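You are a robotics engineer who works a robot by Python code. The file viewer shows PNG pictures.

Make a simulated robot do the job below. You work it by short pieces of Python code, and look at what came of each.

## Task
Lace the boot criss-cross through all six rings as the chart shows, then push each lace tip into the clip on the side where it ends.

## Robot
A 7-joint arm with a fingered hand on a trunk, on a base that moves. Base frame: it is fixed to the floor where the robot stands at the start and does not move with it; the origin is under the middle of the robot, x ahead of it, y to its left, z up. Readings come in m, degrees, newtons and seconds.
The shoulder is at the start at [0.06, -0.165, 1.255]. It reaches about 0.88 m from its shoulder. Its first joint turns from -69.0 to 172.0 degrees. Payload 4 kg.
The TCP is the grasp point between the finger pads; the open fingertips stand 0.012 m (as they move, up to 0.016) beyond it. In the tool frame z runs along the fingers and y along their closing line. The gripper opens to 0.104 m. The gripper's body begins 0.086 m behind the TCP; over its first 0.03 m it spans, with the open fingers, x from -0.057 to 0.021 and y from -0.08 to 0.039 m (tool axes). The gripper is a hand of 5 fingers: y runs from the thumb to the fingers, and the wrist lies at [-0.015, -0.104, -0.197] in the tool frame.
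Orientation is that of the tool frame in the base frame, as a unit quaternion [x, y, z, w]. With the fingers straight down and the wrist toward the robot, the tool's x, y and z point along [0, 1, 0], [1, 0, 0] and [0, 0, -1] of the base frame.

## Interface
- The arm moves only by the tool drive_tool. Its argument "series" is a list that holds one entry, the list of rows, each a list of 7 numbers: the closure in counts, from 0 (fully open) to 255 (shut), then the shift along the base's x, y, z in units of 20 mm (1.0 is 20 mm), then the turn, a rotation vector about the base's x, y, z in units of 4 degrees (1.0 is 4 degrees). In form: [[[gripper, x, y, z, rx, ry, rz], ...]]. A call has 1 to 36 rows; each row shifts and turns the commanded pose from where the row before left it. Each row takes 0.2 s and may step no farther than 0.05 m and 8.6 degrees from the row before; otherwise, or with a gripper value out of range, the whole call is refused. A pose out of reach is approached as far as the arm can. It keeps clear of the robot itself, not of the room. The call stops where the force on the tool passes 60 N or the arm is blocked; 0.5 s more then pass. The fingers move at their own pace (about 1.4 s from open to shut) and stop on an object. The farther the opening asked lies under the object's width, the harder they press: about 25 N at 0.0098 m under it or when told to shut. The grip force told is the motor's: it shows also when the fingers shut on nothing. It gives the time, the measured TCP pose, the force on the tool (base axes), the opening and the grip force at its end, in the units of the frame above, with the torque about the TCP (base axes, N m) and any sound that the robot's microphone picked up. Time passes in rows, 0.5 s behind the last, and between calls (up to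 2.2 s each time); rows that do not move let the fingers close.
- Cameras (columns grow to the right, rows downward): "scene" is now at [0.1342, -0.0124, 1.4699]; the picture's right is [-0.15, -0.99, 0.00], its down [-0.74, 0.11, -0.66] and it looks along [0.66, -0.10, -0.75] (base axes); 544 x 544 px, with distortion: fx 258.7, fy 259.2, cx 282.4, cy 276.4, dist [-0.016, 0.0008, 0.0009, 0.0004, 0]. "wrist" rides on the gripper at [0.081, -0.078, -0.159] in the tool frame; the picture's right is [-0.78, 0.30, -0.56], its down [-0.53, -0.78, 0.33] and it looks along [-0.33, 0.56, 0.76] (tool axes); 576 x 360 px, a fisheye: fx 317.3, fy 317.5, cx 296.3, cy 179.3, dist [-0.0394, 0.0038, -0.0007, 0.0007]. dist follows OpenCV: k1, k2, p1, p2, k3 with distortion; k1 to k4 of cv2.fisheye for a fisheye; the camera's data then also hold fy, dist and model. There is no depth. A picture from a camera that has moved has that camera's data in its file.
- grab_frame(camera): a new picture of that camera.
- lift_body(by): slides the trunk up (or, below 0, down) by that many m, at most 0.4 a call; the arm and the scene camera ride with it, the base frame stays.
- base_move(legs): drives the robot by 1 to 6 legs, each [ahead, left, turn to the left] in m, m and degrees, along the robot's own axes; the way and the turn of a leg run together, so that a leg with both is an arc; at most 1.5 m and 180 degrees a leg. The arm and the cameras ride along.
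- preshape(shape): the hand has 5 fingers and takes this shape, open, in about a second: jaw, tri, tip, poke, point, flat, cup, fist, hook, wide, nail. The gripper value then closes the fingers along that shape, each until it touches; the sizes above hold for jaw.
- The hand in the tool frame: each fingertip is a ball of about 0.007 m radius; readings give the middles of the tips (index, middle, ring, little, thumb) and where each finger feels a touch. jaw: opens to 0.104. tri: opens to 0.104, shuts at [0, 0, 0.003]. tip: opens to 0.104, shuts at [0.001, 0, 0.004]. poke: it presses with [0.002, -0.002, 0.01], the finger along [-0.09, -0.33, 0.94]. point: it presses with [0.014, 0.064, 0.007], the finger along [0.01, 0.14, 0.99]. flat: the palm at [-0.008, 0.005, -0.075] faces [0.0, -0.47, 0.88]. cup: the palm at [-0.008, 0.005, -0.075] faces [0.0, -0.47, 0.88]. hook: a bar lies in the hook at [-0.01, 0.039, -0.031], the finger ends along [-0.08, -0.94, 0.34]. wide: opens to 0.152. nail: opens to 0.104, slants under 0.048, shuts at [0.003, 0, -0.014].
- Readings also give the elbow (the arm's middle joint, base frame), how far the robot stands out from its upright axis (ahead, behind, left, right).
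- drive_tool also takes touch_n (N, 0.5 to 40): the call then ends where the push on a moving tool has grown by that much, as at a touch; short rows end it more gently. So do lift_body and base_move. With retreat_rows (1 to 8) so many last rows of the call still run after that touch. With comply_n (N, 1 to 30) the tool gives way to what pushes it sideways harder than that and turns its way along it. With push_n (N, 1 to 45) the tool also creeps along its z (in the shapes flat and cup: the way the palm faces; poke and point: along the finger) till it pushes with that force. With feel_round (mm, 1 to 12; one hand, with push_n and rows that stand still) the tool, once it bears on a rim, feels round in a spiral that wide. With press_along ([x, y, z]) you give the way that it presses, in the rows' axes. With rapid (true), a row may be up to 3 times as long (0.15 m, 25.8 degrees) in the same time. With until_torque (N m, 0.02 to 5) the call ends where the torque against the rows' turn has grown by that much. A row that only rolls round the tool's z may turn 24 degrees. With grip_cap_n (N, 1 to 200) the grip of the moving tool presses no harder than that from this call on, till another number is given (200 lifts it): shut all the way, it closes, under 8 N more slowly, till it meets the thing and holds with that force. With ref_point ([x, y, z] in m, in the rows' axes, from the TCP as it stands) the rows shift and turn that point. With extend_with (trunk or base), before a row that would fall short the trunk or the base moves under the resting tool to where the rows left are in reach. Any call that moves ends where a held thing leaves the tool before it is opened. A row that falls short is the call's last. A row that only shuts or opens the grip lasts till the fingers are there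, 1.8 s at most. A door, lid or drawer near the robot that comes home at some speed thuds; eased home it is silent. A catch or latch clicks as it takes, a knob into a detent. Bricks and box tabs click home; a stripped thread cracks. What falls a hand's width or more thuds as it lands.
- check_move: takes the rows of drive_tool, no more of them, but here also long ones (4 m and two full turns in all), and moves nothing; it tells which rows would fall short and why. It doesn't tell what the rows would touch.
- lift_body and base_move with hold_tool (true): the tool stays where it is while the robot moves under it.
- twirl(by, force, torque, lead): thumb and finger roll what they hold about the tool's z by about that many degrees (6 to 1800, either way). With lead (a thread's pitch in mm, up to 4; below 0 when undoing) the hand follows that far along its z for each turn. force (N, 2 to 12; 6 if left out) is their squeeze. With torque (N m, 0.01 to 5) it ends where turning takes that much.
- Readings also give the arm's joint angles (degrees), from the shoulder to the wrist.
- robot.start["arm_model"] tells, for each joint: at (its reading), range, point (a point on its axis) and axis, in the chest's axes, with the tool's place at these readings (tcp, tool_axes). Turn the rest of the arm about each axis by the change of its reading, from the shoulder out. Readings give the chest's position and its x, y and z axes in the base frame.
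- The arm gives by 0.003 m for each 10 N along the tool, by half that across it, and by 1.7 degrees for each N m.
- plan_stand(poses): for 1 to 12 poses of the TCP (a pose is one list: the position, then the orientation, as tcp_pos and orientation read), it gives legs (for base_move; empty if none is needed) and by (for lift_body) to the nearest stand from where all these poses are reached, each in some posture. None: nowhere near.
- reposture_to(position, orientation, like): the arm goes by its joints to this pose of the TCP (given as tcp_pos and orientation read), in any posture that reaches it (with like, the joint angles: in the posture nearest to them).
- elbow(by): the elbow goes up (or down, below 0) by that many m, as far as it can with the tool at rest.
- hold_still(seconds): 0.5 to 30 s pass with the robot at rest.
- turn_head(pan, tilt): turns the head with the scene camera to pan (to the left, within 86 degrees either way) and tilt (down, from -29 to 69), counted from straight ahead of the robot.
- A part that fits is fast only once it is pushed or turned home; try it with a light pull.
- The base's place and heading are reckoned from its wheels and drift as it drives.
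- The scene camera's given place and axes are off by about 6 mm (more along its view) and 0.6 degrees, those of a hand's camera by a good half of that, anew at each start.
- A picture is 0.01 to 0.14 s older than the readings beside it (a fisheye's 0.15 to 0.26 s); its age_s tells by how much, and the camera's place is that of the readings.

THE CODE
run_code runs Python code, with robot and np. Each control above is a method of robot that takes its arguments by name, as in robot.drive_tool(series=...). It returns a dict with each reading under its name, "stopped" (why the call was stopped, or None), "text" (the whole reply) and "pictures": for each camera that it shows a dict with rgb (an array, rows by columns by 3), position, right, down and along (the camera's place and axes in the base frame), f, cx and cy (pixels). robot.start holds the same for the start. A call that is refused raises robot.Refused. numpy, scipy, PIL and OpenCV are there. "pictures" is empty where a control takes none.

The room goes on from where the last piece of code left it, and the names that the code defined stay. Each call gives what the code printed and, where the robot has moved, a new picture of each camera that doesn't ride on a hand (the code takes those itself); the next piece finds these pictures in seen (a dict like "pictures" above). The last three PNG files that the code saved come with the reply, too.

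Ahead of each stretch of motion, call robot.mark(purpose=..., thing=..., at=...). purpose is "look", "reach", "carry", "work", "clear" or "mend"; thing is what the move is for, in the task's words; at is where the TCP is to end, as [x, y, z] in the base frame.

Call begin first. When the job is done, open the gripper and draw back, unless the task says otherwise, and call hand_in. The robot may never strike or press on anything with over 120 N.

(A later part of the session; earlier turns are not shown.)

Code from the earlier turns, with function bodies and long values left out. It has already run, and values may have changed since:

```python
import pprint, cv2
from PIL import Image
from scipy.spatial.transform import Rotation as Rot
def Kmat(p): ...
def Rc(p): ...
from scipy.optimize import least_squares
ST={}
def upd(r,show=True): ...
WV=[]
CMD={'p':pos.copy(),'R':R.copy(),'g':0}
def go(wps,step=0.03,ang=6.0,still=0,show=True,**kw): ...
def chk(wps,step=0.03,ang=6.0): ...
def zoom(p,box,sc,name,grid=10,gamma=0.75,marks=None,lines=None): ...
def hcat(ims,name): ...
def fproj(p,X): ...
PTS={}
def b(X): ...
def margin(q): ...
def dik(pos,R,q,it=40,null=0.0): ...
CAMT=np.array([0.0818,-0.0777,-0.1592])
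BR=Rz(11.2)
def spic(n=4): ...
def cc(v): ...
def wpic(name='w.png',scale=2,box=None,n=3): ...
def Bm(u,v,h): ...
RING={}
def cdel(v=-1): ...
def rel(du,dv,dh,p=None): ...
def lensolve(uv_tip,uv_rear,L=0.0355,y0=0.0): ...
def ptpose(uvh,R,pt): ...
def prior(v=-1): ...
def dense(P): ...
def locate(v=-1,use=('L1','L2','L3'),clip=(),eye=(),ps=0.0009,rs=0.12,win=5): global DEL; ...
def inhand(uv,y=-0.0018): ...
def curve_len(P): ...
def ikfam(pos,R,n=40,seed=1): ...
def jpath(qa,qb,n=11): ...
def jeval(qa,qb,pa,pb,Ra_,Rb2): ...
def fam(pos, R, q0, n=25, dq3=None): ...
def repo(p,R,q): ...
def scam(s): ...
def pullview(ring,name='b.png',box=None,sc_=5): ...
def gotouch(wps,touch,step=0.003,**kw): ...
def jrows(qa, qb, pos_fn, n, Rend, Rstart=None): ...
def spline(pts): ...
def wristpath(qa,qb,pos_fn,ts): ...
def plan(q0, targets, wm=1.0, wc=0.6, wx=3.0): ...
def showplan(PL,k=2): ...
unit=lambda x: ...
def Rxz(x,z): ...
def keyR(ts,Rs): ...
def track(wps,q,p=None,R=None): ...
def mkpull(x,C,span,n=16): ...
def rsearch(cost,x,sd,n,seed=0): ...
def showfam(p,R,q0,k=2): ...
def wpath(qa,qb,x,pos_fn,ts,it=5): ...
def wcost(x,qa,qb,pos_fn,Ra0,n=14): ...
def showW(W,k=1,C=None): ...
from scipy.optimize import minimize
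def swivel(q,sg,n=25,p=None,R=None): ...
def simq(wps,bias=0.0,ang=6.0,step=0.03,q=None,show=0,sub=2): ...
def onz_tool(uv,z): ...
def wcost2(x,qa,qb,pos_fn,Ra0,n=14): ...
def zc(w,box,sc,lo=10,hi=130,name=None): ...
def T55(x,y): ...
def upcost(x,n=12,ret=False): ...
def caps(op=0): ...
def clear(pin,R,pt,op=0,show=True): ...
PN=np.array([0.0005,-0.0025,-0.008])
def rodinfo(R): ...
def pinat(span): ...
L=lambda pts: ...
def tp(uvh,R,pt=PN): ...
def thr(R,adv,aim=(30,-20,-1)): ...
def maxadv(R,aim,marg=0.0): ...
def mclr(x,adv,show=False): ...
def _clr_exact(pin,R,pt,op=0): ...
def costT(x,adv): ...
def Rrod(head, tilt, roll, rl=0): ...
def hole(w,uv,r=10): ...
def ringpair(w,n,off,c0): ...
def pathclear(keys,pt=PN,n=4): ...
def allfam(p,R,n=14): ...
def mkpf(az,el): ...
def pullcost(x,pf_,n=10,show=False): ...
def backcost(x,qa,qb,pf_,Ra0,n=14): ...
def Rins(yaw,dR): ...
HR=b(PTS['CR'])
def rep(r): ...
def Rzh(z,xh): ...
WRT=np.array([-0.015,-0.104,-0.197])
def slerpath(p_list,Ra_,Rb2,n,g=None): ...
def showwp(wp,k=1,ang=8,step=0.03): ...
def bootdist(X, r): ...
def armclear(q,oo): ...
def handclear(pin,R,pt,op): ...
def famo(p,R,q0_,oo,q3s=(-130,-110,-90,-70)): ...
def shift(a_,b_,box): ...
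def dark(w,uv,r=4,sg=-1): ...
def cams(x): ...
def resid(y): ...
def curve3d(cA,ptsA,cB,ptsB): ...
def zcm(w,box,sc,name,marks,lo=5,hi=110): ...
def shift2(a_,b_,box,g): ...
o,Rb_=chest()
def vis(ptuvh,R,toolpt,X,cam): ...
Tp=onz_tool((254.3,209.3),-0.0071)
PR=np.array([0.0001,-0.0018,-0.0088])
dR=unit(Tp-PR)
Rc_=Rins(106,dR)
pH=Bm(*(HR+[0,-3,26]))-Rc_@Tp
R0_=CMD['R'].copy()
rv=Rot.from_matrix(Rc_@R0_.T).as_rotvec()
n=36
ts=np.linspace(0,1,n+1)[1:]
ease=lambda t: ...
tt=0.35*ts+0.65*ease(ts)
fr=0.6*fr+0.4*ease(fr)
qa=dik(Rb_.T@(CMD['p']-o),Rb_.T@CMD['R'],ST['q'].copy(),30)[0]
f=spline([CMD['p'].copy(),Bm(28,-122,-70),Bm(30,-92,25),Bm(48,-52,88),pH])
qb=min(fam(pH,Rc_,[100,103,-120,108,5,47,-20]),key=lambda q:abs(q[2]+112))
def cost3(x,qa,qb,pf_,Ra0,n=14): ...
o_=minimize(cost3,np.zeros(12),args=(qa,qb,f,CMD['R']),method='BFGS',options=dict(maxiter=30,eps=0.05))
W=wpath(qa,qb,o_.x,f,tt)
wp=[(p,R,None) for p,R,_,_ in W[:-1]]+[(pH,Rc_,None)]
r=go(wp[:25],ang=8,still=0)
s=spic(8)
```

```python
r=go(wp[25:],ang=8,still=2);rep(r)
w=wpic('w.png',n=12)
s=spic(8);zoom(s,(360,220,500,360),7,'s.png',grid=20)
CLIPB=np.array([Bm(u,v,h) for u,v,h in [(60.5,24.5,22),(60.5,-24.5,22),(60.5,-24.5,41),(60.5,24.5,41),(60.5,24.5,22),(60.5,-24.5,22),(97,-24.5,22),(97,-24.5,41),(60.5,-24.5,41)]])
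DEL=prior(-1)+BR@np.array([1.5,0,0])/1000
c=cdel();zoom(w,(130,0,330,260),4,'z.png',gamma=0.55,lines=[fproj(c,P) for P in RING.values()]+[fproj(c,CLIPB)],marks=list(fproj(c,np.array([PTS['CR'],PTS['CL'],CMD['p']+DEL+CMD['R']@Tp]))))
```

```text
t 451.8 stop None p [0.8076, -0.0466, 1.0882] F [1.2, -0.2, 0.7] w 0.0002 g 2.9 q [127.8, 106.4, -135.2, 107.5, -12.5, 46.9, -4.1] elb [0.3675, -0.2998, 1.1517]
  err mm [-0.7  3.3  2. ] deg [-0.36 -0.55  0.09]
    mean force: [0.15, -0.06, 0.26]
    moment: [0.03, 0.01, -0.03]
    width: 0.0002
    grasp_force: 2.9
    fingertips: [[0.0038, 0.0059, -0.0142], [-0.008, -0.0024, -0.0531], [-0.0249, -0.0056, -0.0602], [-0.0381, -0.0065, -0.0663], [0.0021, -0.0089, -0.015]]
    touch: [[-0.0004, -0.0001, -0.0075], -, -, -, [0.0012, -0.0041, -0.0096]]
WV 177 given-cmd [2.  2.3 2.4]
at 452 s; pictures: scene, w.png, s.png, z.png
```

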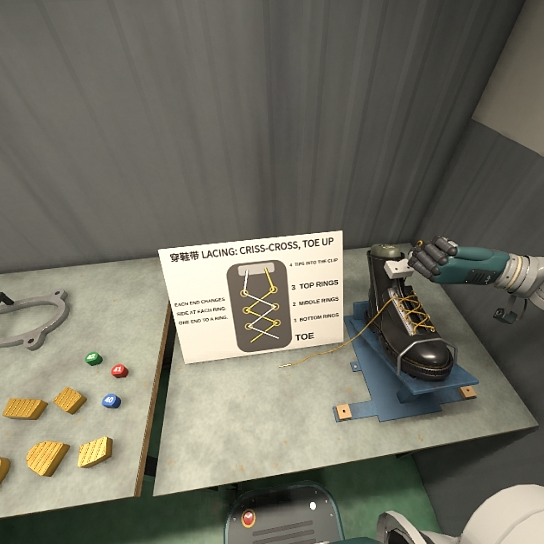

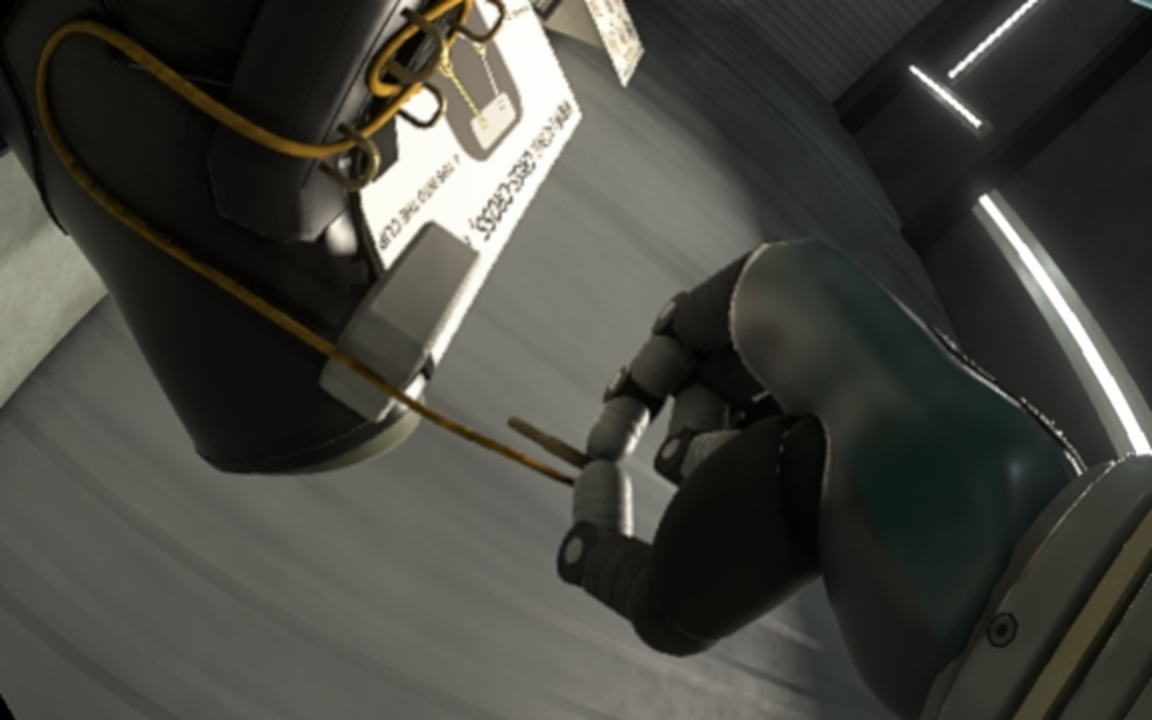

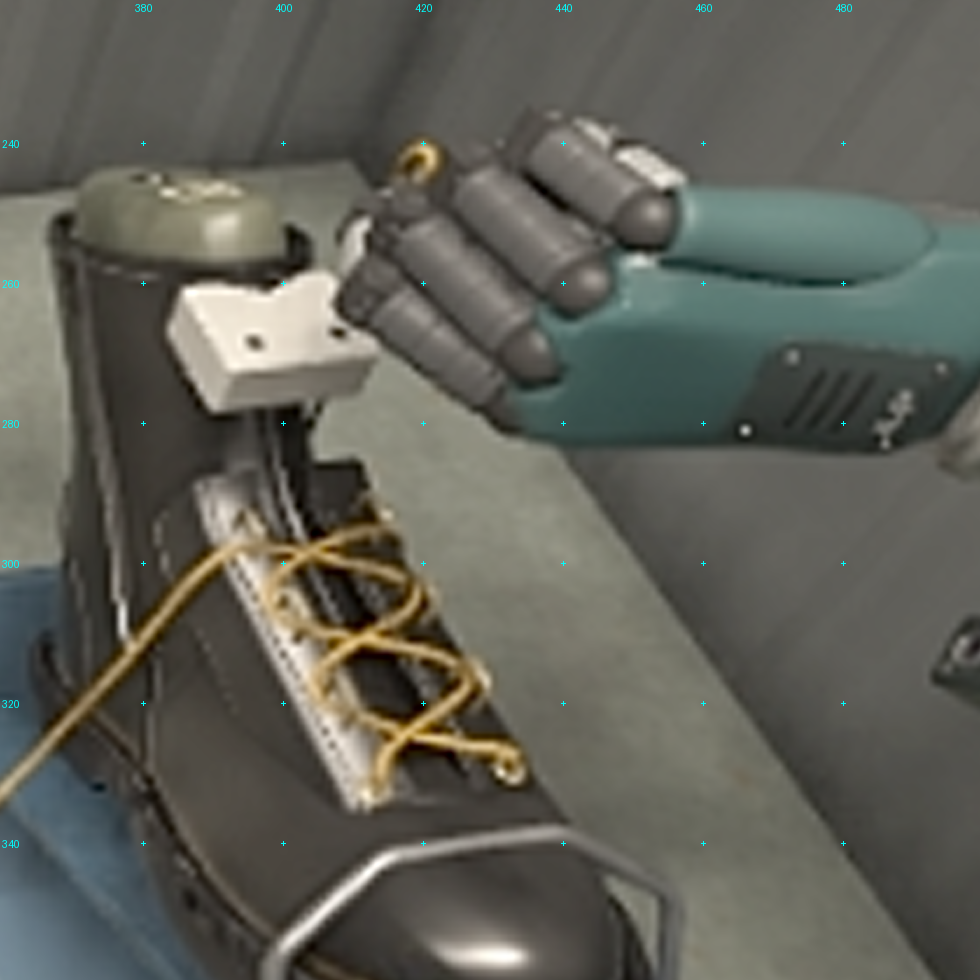

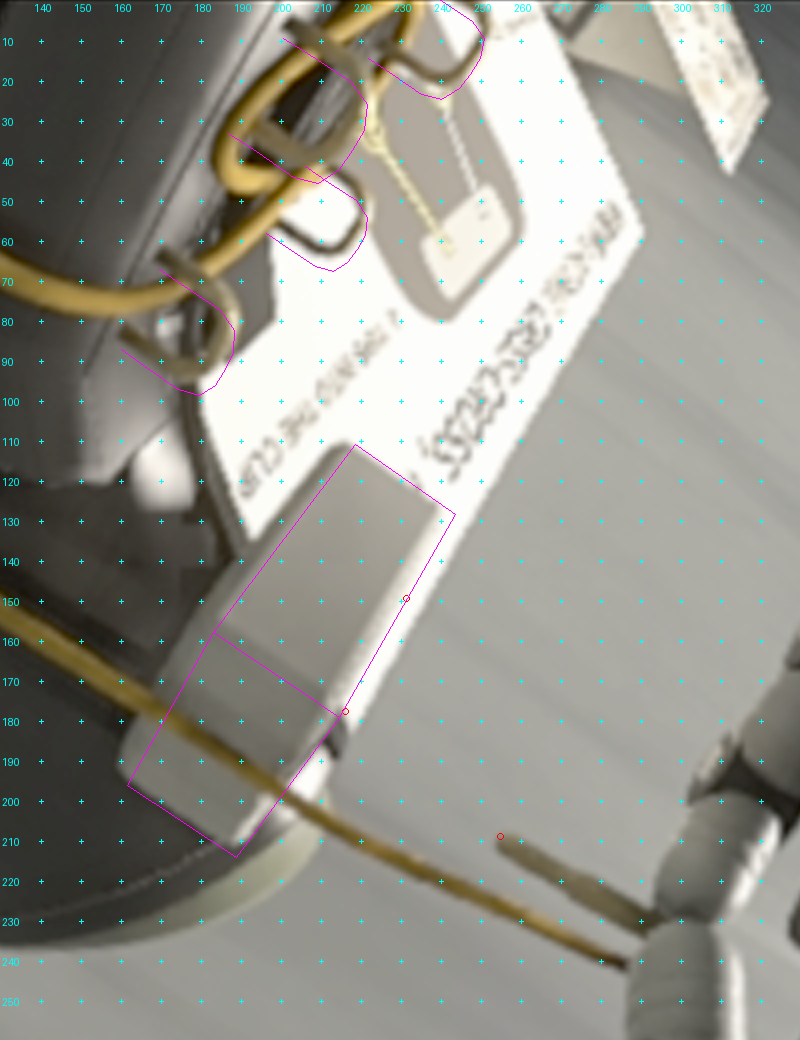

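```python
from scipy.ndimage import map_coordinates as mc
def bray(cam,uv):
    uv=np.atleast_2d(uv).astype(float).reshape(-1,1,2);n=cv2.fisheye.undistortPoints(uv,Kmat(cam),np.array(cam['dist'],float))[:,0];d=np.c_[n,np.ones(len(n))]@Rc(cam).T@BR;return b(cam['position']),d/np.linalg.norm(d,axis=1)[:,None]
def boxedges(P):
    u0,u1,v0,v1,h0,h1,rr=P;lo=np.array([u0,v0,h0])+rr;hi=np.array([u1,v1,h1])-rr;E={}
    for ax in range(3):
        o1,o2=[k for k in range(3) if k!=ax]
        for s1 in (0,1):
            for s2 in (0,1):
                A=lo.copy();A[o1]=(lo,hi)[s1][o1];A[o2]=(lo,hi)[s2][o2];B_=A.copy();B_[ax]=hi[ax];E[(ax,s1,s2)]=(A,B_,o1,o2)
    return E,rr
def silh(cam,P):
    E,rr=boxedges(P);C=b(cam['position']);out={}
    for k,(A,B_,o1,o2) in E.items():
        e=unit(B_-A);vv=A-C;vv=vv-e*(vv@e);D=np.linalg.norm(vv);vv/=D;nn=np.cross(e,vv)
        for sg in (1,-1):
            n_=sg*nn*np.sqrt(1-(rr/D)**2)-vv*rr/D
            if n_[o1]*(2*k[1]-1)>-0.02 and n_[o2]*(2*k[2]-1)>-0.02: out[k]=(A+n_*rr,B_+n_*rr,n_)
    return out
def edgepts(w,cam,P,win=3,only=None,t0=0.1,t1=0.9):
    im=(w['rgb'].astype(np.float32).mean(2)/255)**1.0;res=[]
    for k,(A,B_,n_) in silh(cam,P).items():
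        if only is not None and k not in only: continue
        tr=only[k] if isinstance(only,dict) else (t0,t1)
        L=np.linalg.norm(B_-A)
        for t in np.linspace(tr[0],tr[1],max(3,int(L*(tr[1]-tr[0])/2))):
            X=A+(B_-A)*t;uv,uv2,uv3=fproj(cam,np.array([Bm(*X),Bm(*(X+unit(B_-A))),Bm(*(X+n_))]));tg=unit(uv2-uv);nr=np.array([-tg[1],tg[0]]);nr*=np.sign(nr@(uv3-uv))
            if not(6<uv[0]<570 and 6<uv[1]<354): continue
            ss=np.arange(-win-2,win+2.01,0.25);pr=np.mean([mc(im,[uv[1]+ss*nr[1]+a*tg[1],uv[0]+ss*nr[0]+a*tg[0]],order=3) for a in (-1,0,1)],0);g=np.abs(np.gradient(pr))*4;g[:8]=0;g[-8:]=0;i=g.argmax()
            if g[i]<0.025: continue
            j=slice(max(i-4,0),i+5);wg=np.clip(g[j]-0.5*g[i],0,None);s0=(ss[j]*wg).sum()/wg.sum();res.append((k,uv+s0*nr))
    return res
def edgeres(cam,P,EP):
    if not EP: return np.zeros(0)
    E,rr=boxedges(P);C,D=bray(cam,np.array([u for _,u in EP]));out=[]
    for (k,_),d_ in zip(EP,D):
        A,B_,o1,o2=E[k];e=unit(B_-A);n_=unit(np.cross(d_,e));sg=np.zeros(3);sg[o1]=2*k[1]-1;sg[o2]=2*k[2]-1;n_*=np.sign(n_@sg)
        out.append(((C-A)@n_-rr)/np.linalg.norm(A-C)*317)
    return np.array(out)
def shiftcam(cam,X,duv):
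    C=b(cam['position']);_,d_=bray(cam,fproj(cam,X)[0]+np.array(duv));Xb=b(X);q_=dict(cam);q_['position']=cam['position']+BR@(Xb-(C+d_[0]*np.linalg.norm(Xb-C)))/1000;return q_
CP=np.array([60.5,97,-24.5,24.5,22,41.5,2.0])
def showclip(v,cam,P,EP=(),sc=6,hw=62):
    uv=fproj(cam,Bm(75,0,32))[0];return zoom(WV[v],(uv[0]-hw,uv[1]-hw,uv[0]+hw,uv[1]+hw),sc,None,grid=0,gamma=0.7,lines=[fproj(cam,np.array([Bm(*(A+(B_-A)*t)) for t in np.linspace(0,1,5)])) for A,B_,_ in silh(cam,P).values()],marks=[u for _,u in EP]+list(fproj(cam,np.array([PTS['CL'],PTS['CR']]))))
CV={134:WV[134]['c'],135:WV[135]['c'],136:WV[136]['c'],56:WV[56].get('c',cc(56)),177:shiftcam(cdel(177),Bm(70,0,32),(-2,-4))}
for v in CV: print(v,list(silh(CV[v],CP).keys()))
hcat([showclip(v,CV[v],CP,sc=4,hw=70) for v in (134,135,136)],'a.png');hcat([showclip(v,CV[v],CP,sc=4,hw=70) for v in (56,177)],'b.png')
```

```text
134 [(0, 0, 0), (0, 1, 1), (1, 0, 0), (1, 0, 1), (1, 1, 1), (2, 0, 0), (2, 0, 1), (2, 1, 0)]
135 [(0, 0, 0), (0, 1, 1), (1, 0, 1), (1, 1, 1), (2, 0, 0), (2, 1, 0)]
136 [(0, 0, 0), (0, 1, 1), (1, 0, 1), (1, 1, 1), (2, 0, 0), (2, 1, 0)]
56 [(0, 0, 1), (0, 1, 0), (1, 0, 0), (1, 1, 1), (2, 0, 0), (2, 1, 1)]
177 [(0, 0, 0), (0, 0, 1), (1, 0, 0), (1, 0, 1), (2, 0, 1), (2, 1, 0)]
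at 452 s; pictures: a.png, b.png
```

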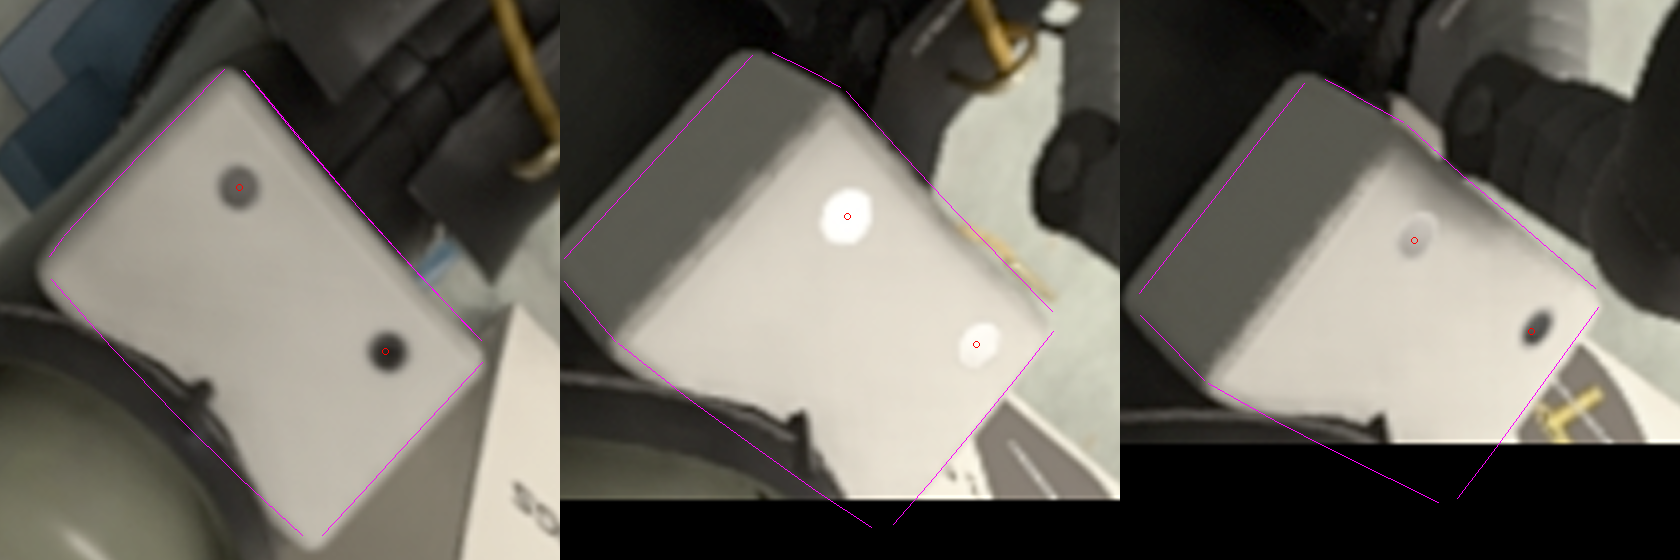

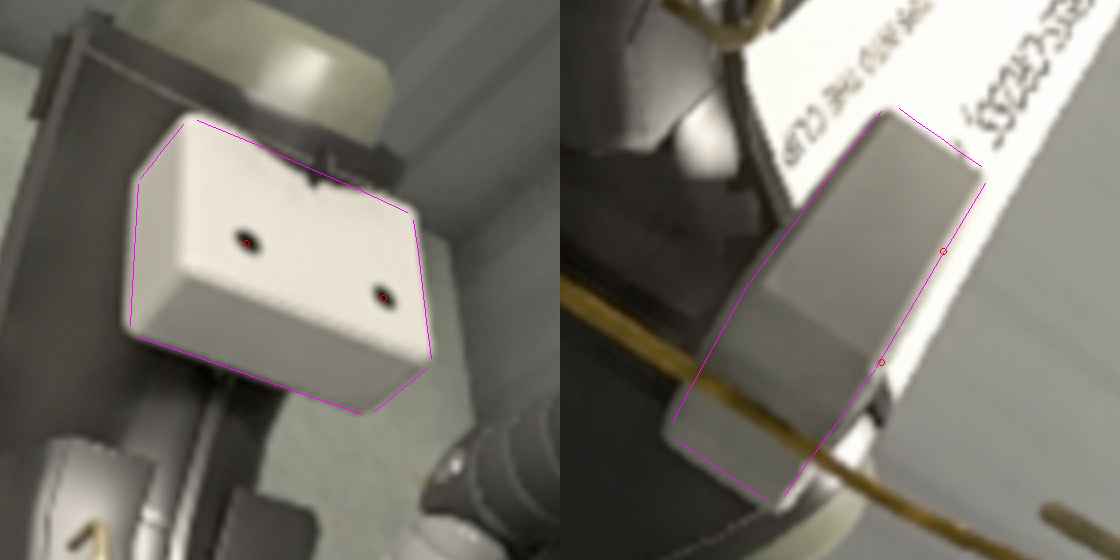

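```python
SEL={134:{(0,0,0):(0.05,0.9),(1,0,1):(0.05,0.7),(0,1,1):(0.15,0.95),(1,1,1):(0.0,0.12)},
135:{(0,0,0):(0.1,0.9),(2,0,0):(0.15,0.85),(1,0,1):(0.05,0.4),(0,1,1):(0.5,0.9),(2,1,0):(0.15,0.85)},
136:{(0,0,0):(0.1,0.9),(2,0,0):(0.1,0.5),(2,1,0):(0.15,0.85),(0,1,1):(0.35,0.65)},
56:{(0,0,1):(0.1,0.9),(0,1,0):(0.1,0.9),(1,0,0):(0.1,0.9),(2,0,0):(0.15,0.85),(2,1,1):(0.15,0.85)},
177:{(0,0,0):(0.05,0.55),(1,0,0):(0.6,0.95),(2,0,1):(0.1,0.7),(2,1,0):(0.1,0.9)}}
HO={134:{'CL':(130.4,255.5),'CR':(93.1,214.5)},135:{'CL':(265.3,320.5),'CR':(232.2,288.8)},136:{'CL':hole(WV[136],fproj(CV[136],PTS['CL'])[0]+[1,-1],8)},56:{n:dark(WV[56],fproj(CV[56],PTS[n])[0],5) for n in ('CL','CR')},177:{}}
def pert(c0,x):
    Rr=Rot.from_rotvec(x[3:]).as_matrix();ctr=Bm(70,0,35);q_=dict(c0);q_['position']=ctr+Rr@(c0['position']-ctr)+x[:3]
    for n in ['right','down','along']: q_[n]=Rr@c0[n]
    return q_
vs=list(SEL);y=np.r_[CP,b(PTS['CL']),b(PTS['CR']),np.zeros(6*len(vs))];H0=y[7:13].copy();SCL=np.r_[[1e-3]*3,[np.radians(0.25)]*3]
for it in range(3):
    EPS={v:edgepts(WV[v],pert(CV[v],y[13+6*i:19+6*i]*SCL),y[:7],4 if it==0 else 2,SEL[v]) for i,v in enumerate(vs)}
    def rs(y):
        out=[(y[7:13]-H0)/0.4,y[13:]/np.tile([1.2,1.2,1.2,1,1,1],len(vs)),[(y[6]-2)/0.5]]
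        for i,v in enumerate(vs):
            c_=pert(CV[v],y[13+6*i:19+6*i]*SCL);out.append(edgeres(c_,y[:7],EPS[v])/0.6)
            for n,uv in HO[v].items(): out.append((fproj(c_,Bm(*(y[7:10] if n=='CL' else y[10:13])))[0]-uv)/0.25)
        return np.concatenate(out)
    y=least_squares(rs,y,loss='soft_l1').x;print(np.round(y[:13],2))
CP=y[:7].copy();HLc=y[7:10].copy();HRc=y[10:13].copy()
for i,v in enumerate(vs):
    c_=pert(CV[v],y[13+6*i:19+6*i]*SCL);e=edgeres(c_,CP,EPS[v]);print(v,np.round(y[13+6*i:19+6*i],1),{k:round(float(np.mean([x for x,(kk,_) in zip(e,EPS[v]) if kk==k])),2) for k in set(k for k,_ in EPS[v])})
hcat([showclip(v,pert(CV[v],y[13+6*vs.index(v):19+6*vs.index(v)]*SCL),CP,EPS[v],sc=4,hw=70) for v in (134,135,136)],'a.png');hcat([showclip(v,pert(CV[v],y[13+6*vs.index(v):19+6*vs.index(v)]*SCL),CP,EPS[v],sc=5,hw=66) for v in (56,177)],'b.png')
```

```text
[ 61.34  98.45 -25.2   25.23  20.16  41.68   2.39  70.46  13.56  42.21  70.44 -13.66  42.39]
[ 61.36  98.48 -25.17  25.2   20.    41.68   2.48  70.46  13.55  42.24  70.45 -13.65  42.38]
[ 61.36  98.48 -25.18  25.21  20.01  41.69   2.49  70.46  13.55  42.24  70.45 -13.65  42.38]
134 [ 0.1  0.1 -0.6 -0.1 -0.   0.3] {(0, 0, 0): -0.11, (1, 0, 1): 0.07, (1, 1, 1): 0.05, (0, 1, 1): -0.02}
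135 [-0.1  0.5 -0.5  0.2 -0.  -0.2] {(1, 0, 1): 0.13, (2, 1, 0): 0.0, (0, 0, 0): 0.06, (2, 0, 0): -0.1, (0, 1, 1): 0.05}
136 [ 0.3  1.1 -1.  -0.2  0.1 -0.1] {(2, 1, 0): 0.0, (0, 0, 0): 0.03, (2, 0, 0): 0.01, (0, 1, 1): 0.14}
56 [-0.9  0.1  0.4 -0.8  0.   0.5] {(2, 1, 1): 0.01, (0, 1, 0): 0.01, (1, 0, 0): -0.08, (2, 0, 0): -0.2, (0, 0, 1): -0.06}
177 [-0.6 -0.6 -0.8 -1.5 -0.5  0.1] {(1, 0, 0): -0.18, (0, 0, 0): 0.18, (2, 0, 1): -0.06, (2, 1, 0): -0.07}
at 452 s; pictures: a.png, b.png
```

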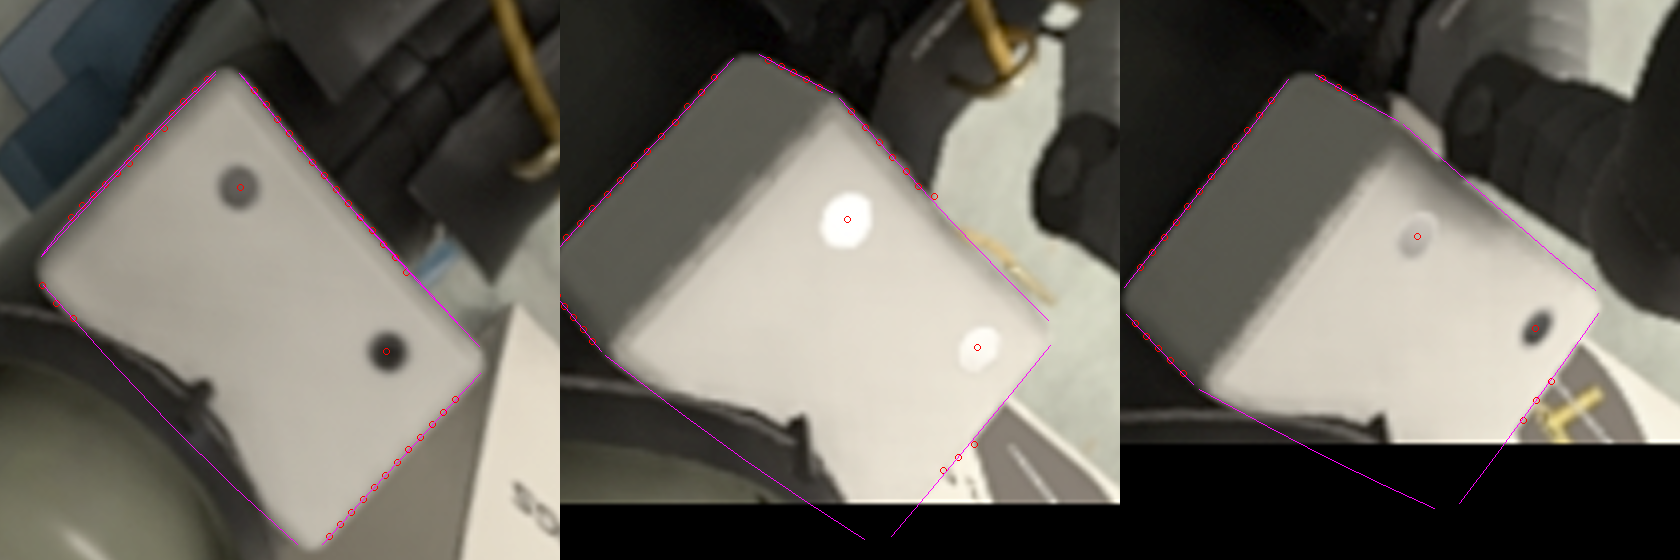

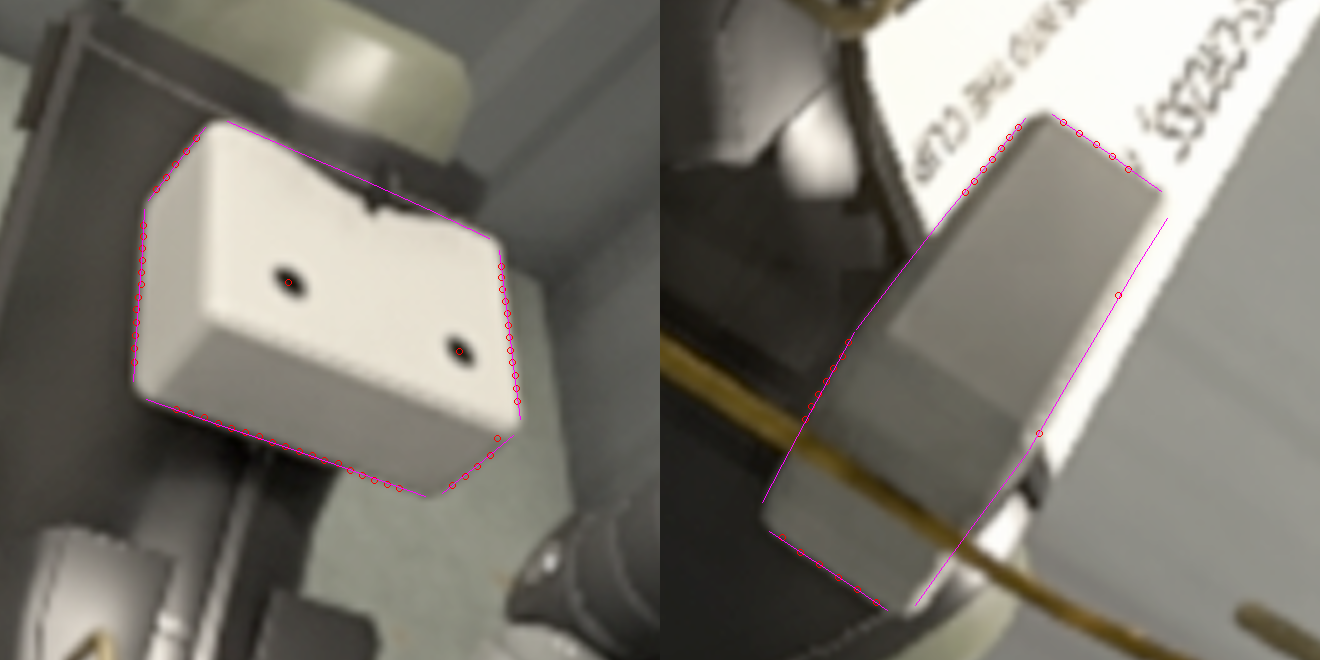

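```python
import inspect
c177=pert(CV[177], y[13+6*4:19+6*4]*SCL)
c0=cc(177)
def camR(c): return np.array([c['right'],c['down'],c['along']]).T
dRot=camR(c177)@camR(c0).T
print('cam diff mm',(c177['position']-c0['position'])@BR*1000,'rot',Rot.from_matrix(dRot).as_rotvec(degrees=True)@BR)
def toolpt(cam,v,T):
    c0=cc(v);dRot=camR(cam)@camR(c0).T
    X0=WV[v]['cmd'][0]+WV[v]['R']@T
    return cam['position']+dRot@(X0-c0['position'])
P_=toolpt(c177,177,Tp);print('point',b(P_),'pix',fproj(c177,P_), 'cmd point', b(CMD['p']+CMD['R']@Tp), 'meas', b(ST['p']+ST['R']@Tp))
print('rear',b(toolpt(c177,177,PR)))
print(b(c177['position']))
```

```text
cam diff mm [2.5961 0.2162 4.7156] rot [-0.3982 -0.059   0.0148]
point [ 73.0652 -16.2652  71.4945] pix [[254.3 209.3]] cmd point [ 70.2709 -16.5207  67.5   ] meas [ 70.488  -13.4653  69.4961]
rear [ 72.7648 -15.7771 103.961 ]
[ -52.8396 -134.5754   31.8295]
at 452 s; pictures: none, as the robot has not moved
```

```python
tgt=rel(-2.6,2.6,-24)
print(chk([(tgt,None,None)]) if True else '')
robot.mark(purpose='carry',thing='right lace tip to the right clip',at=tgt.tolist())
r=go([(rel(-2.6,2.6,-12),None,None),(tgt,None,None)],step=0.004,still=2);rep(r)
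w=wpic('w.png');s=spic()
v=len(WV)-1
def camfrom(v,vref,camref):
    # carry a fitted camera over to a later view by the commanded motion
    c0=cc(vref);c1=cc(v);dRot=camR(camref)@camR(c0).T;q=dict(c1);q['position']=camref['position']+(c1['position']-c0['position'])
    for k in ['right','down','along']: q[k]=dRot@c1[k]
    return q
c=camfrom(v,177,c177)
showclip(v,c,CP).save('a.png')
zoom(s,(350,220,480,380),6,'s.png')
```

```text
1 every row is in reach
fingertips at the last pose, as now bent (base frame): [[0.789, -0.047, 1.061], [0.759, -0.072, 1.075], [0.753, -0.077, 1.092], [0.75, -0.08, 1.105], [0.795, -0.061, 1.063]]
None
t 454.7 stop None p [0.8056, -0.0447, 1.0637] F [0.7, 0.3, -0.4] w 0.0002 g 3.0 q [112.0, 102.6, -127.8, 107.2, -1.0, 46.0, -16.5] elb [0.3773, -0.3045, 1.1742]
  err mm [0.4 3.1 1.5] deg [-0.36 -0.55  0.09]
    mean force: [-0.06, -0.05, -0.09]
    moment: [0.0, -0.01, 0.02]
    width: 0.0002
    grasp_force: 3.0
    fingertips: [[0.0038, 0.0059, -0.0142], [-0.008, -0.0024, -0.0531], [-0.0249, -0.0056, -0.0602], [-0.0381, -0.0065, -0.0663], [0.0021, -0.0089, -0.015]]
    touch: [[-0.0007, 0.0, -0.0079], -, -, -, [0.0009, -0.0037, -0.0087]]
WV 178 given-cmd [0.9 2.5 3. ]
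at 455 s; pictures: scene, w.png, a.png, s.png
```

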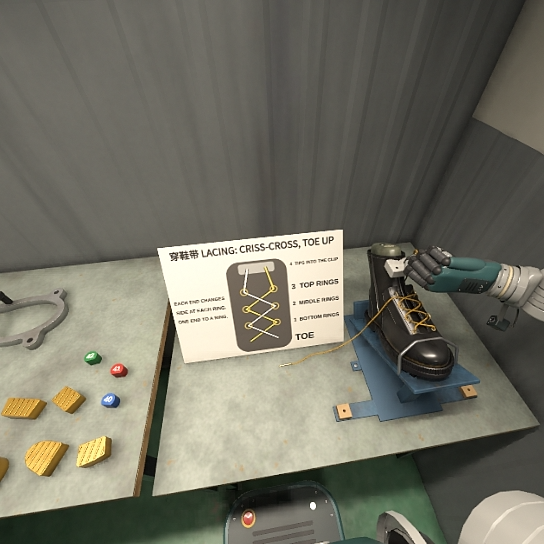

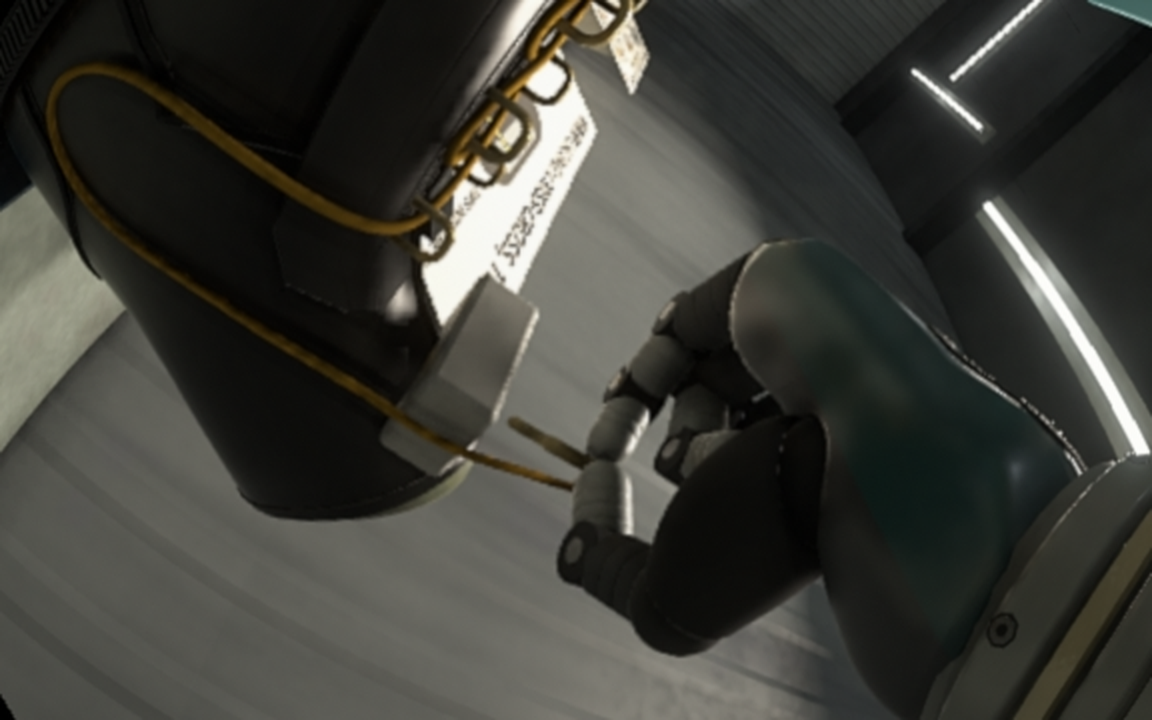

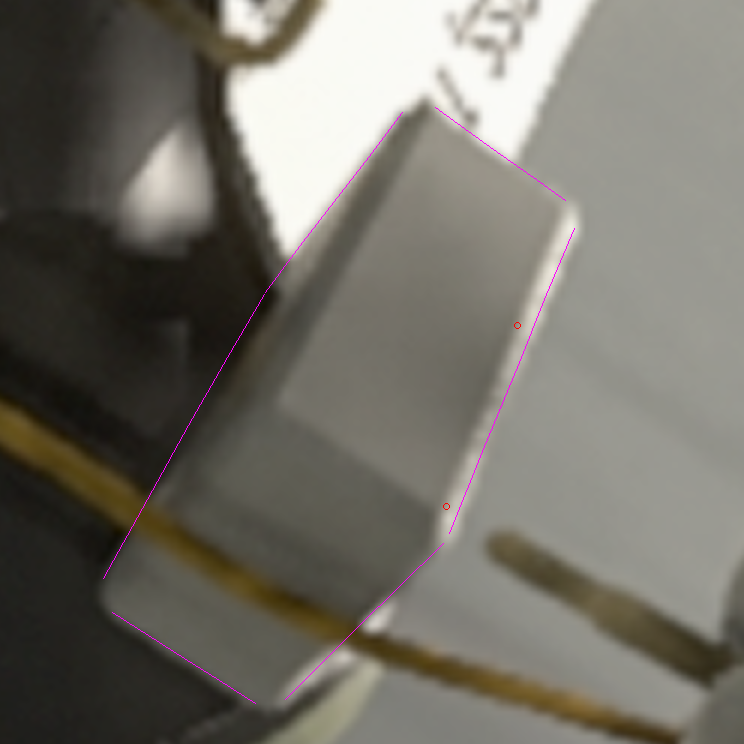

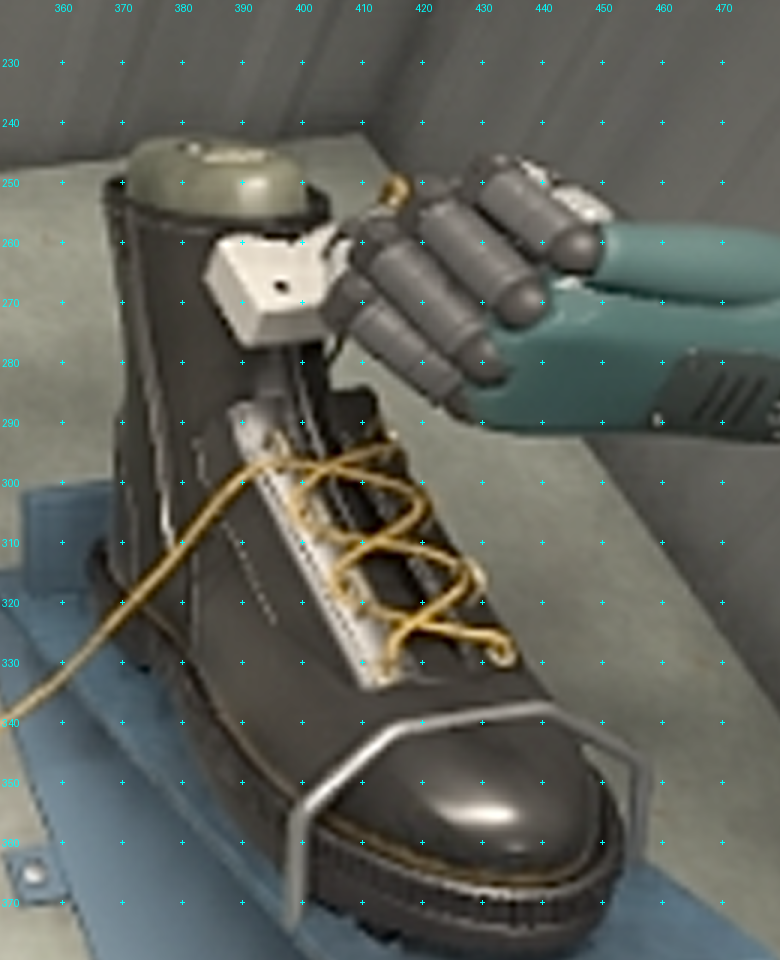

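```python
print(SEL[177])
def fitclip(v,c,sel,it=2,ps=1.5,rs=0.6,win=3):
    c_=c
    for i in range(it):
        EP=edgepts(WV[v],c_,CP,win,sel)
        f=lambda x:np.r_[edgeres(pert(c,x*SCL),CP,EP)/0.3,x[:3]/ps,x[3:]/rs]
        x=least_squares(f,np.zeros(6),loss='soft_l1').x;c_=pert(c,x*SCL)
    rs_=edgeres(c_,CP,EP);print('x',np.round(x[:3]@BR,2),np.round(x[3:]@BR,2),'n',len(EP),'rms',np.round(rs_.std(),2))
    return c_,EP
c178,EP=fitclip(178,c,SEL[177])
showclip(178,c178,CP,EP).save('a.png')
print('point',b(toolpt(c178,178,Tp)),fproj(c178,toolpt(c178,178,Tp)),'rear',b(toolpt(c178,178,PR)),'cam',b(c178['position']))
zoom(WV[178],(235,190,305,250),12,'b.png',marks=list(fproj(c178,np.array([toolpt(c178,178,Tp),toolpt(c178,178,PR),Bm(*HRc),Bm(*HLc)]))))
zoom(WV[177],(235,190,305,250),12,'c.png',marks=list(fproj(c177,np.array([toolpt(c177,177,Tp),toolpt(c177,177,PR)]))))
```

```text
{(0, 0, 0): (0.05, 0.55), (1, 0, 0): (0.6, 0.95), (2, 0, 1): (0.1, 0.7), (2, 1, 0): (0.1, 0.9)}
x [-0.08  0.35 -0.01] [-0.06 -0.06 -0.  ] n 11 rms 0.9
point [ 70.3829 -13.3132  47.4868] [[254.3 209.3]] rear [ 70.0739 -12.8163  79.953 ] cam [ -55.5114 -131.6342    7.8206]
at 455 s; pictures: a.png, b.png, c.png
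```

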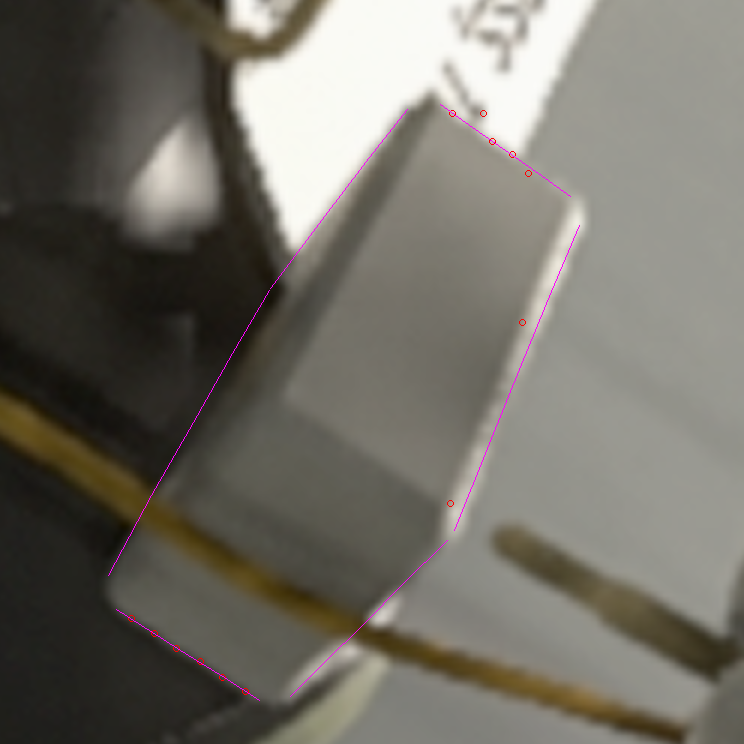

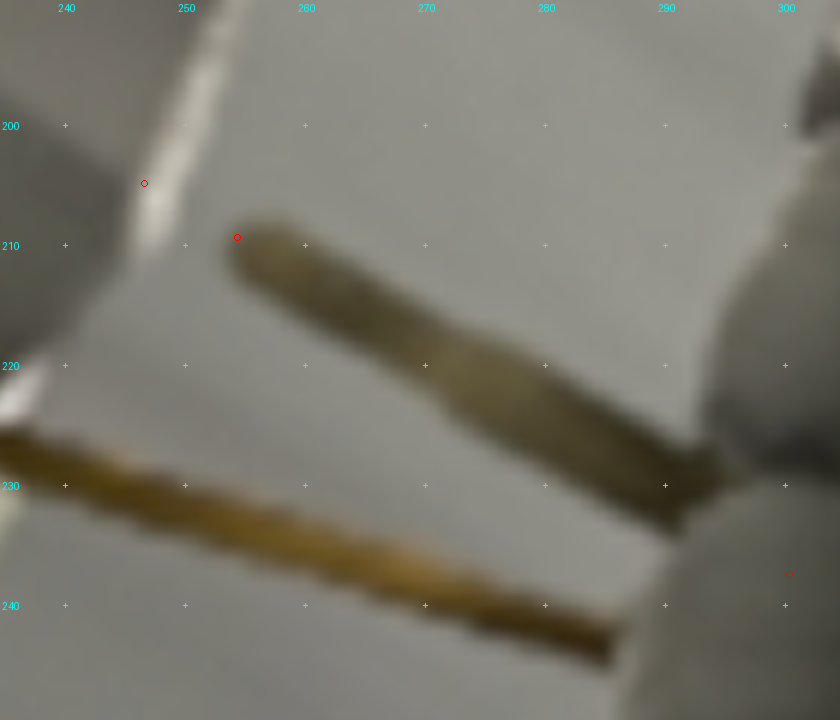

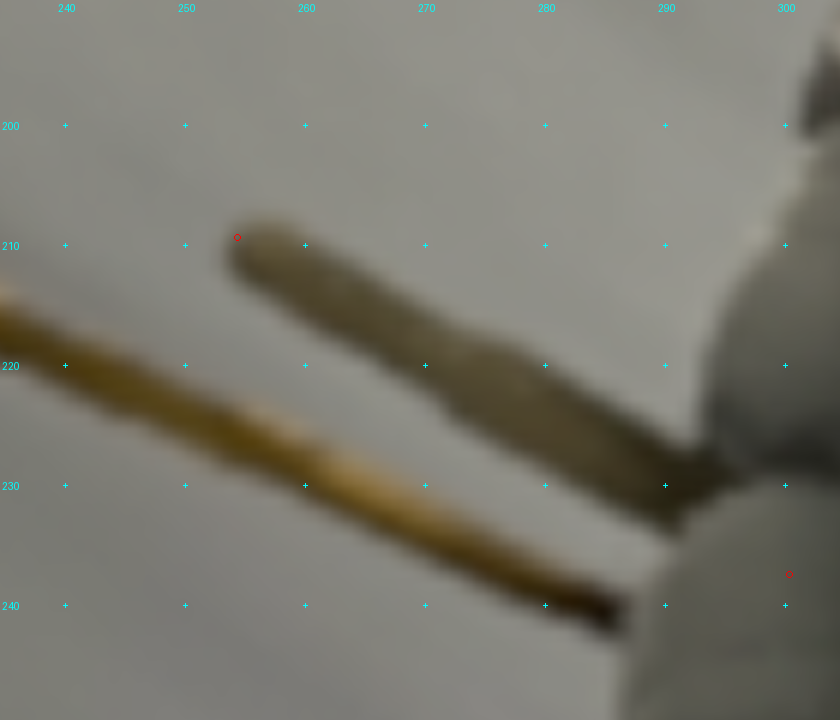

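```python
tgt=rel(0.05,-0.25,-13)
robot.mark(purpose='work',thing='push right lace tip into the clip',at=tgt.tolist())
r=gotouch([(tgt,None,None)],2.5,step=0.0013);rep(r)
w=wpic(None);v=len(WV)-1
c=camfrom(v,178,c178);cf,EP=fitclip(v,c,SEL[177])
print('point',b(toolpt(cf,v,Tp)))
zoom(WV[v],(215,160,325,260),9,'b.png',marks=list(fproj(cf,np.array([toolpt(cf,v,Tp),toolpt(cf,v,PR),Bm(*HRc),Bm(*HLc)]))))
```

```text
t 457.1 stop None p [0.8046, -0.0458, 1.0515] F [-0.2, 0.1, 1.6] w 0.0001 g 3.1 q [105.9, 101.1, -125.5, 106.3, 3.7, 46.4, -22.3] elb [0.38, -0.305, 1.1853]
    moment: [-0.02, -0.03, -0.03]
    width: 0.0001
    grasp_force: 3.1
    fingertips: [[0.0038, 0.0059, -0.0142], [-0.008, -0.0024, -0.0531], [-0.0249, -0.0056, -0.0602], [-0.0381, -0.0065, -0.0663], [0.0021, -0.0089, -0.015]]
    touch: [[0.0001, 0.0, -0.0089], -, -, -, [0.0004, -0.0035, -0.0095]]
WV 179 given-cmd [0.4 2.9 3.7]
x [-2.21 -0.9  -0.  ] [-0.03 -0.03  0.02] n 11 rms 0.19
point [ 68.2283 -14.4636  34.4842]
at 457 s; pictures: scene, b.png
```

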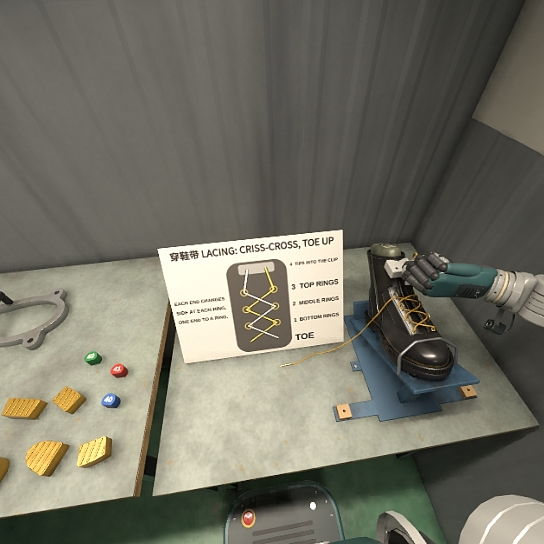

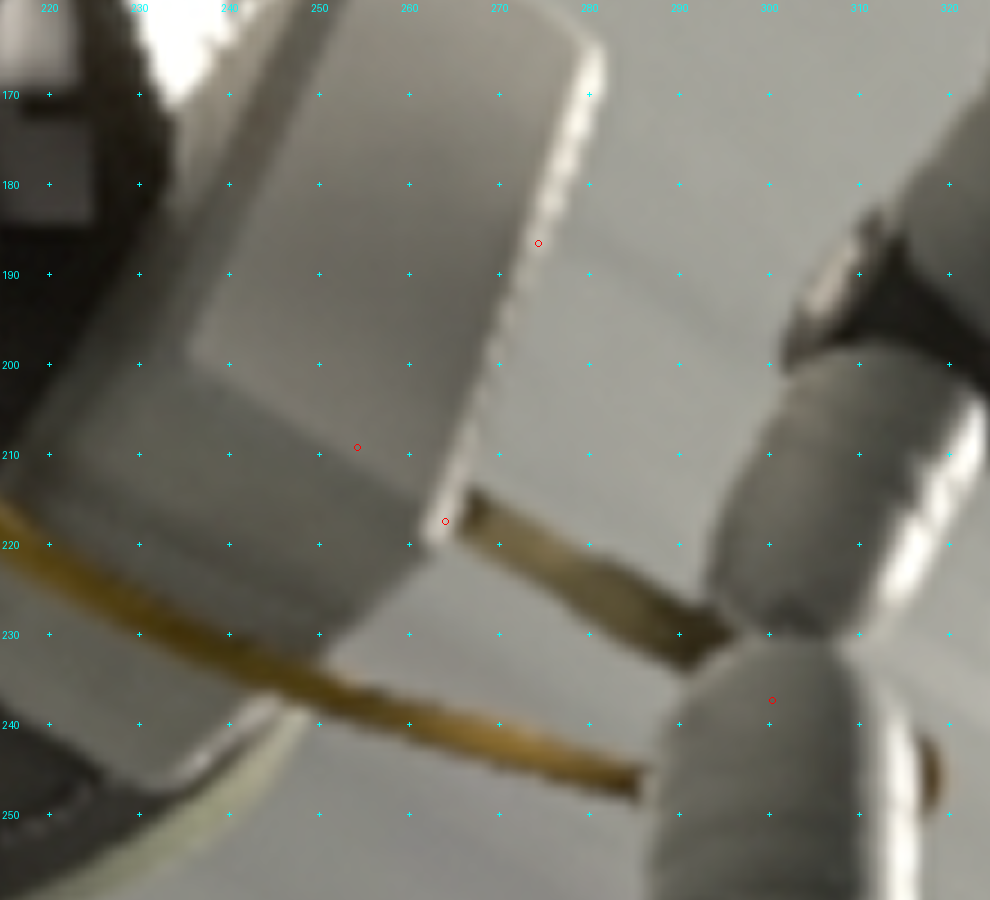

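```python
r=robot.hold_still(seconds=0.5);upd(r);rep(r)
w=wpic(None,n=6)
a=zoom(WV[178],(245,195,330,260),11,None,gamma=0.6);b_=zoom(WV[180],(245,195,330,260),11,None,gamma=0.6)
I=Image.new('RGB',(a.width,a.height*2));I.paste(a,(0,0));I.paste(b_,(0,a.height));I.save('b.png')
s=spic(8);zoom(s,(380,235,440,295),14,'s.png',marks=list(fproj(scam(s),np.array([Bm(*HRc),Bm(*HLc),Bm(70.4,-13.6,70),Bm(70.4,-13.6,77.7)]))))
```

```text
t 457.6 stop None p [0.8048, -0.0457, 1.0514] F [0.0, -0.3, 0.6] w 0.0001 g 3.1 q [105.9, 101.1, -125.5, 106.3, 3.8, 46.4, -22.3] elb [0.3821, -0.3059, 1.1842]
    mean force: [-0.06, -0.23, 0.67]
    moment: [0.0, 0.02, 0.02]
    width: 0.0001
    grasp_force: 3.1
    fingertips: [[0.0038, 0.0059, -0.0142], [-0.008, -0.0024, -0.0531], [-0.0249, -0.0056, -0.0602], [-0.0381, -0.0065, -0.0663], [0.0021, -0.0089, -0.015]]
    touch: [[0.0004, -0.0001, -0.0081], -, -, -, [0.0008, -0.0042, -0.009]]
WV 180 given-cmd [0.6 3.  3.6]
at 458 s; pictures: scene, b.png, s.png
```

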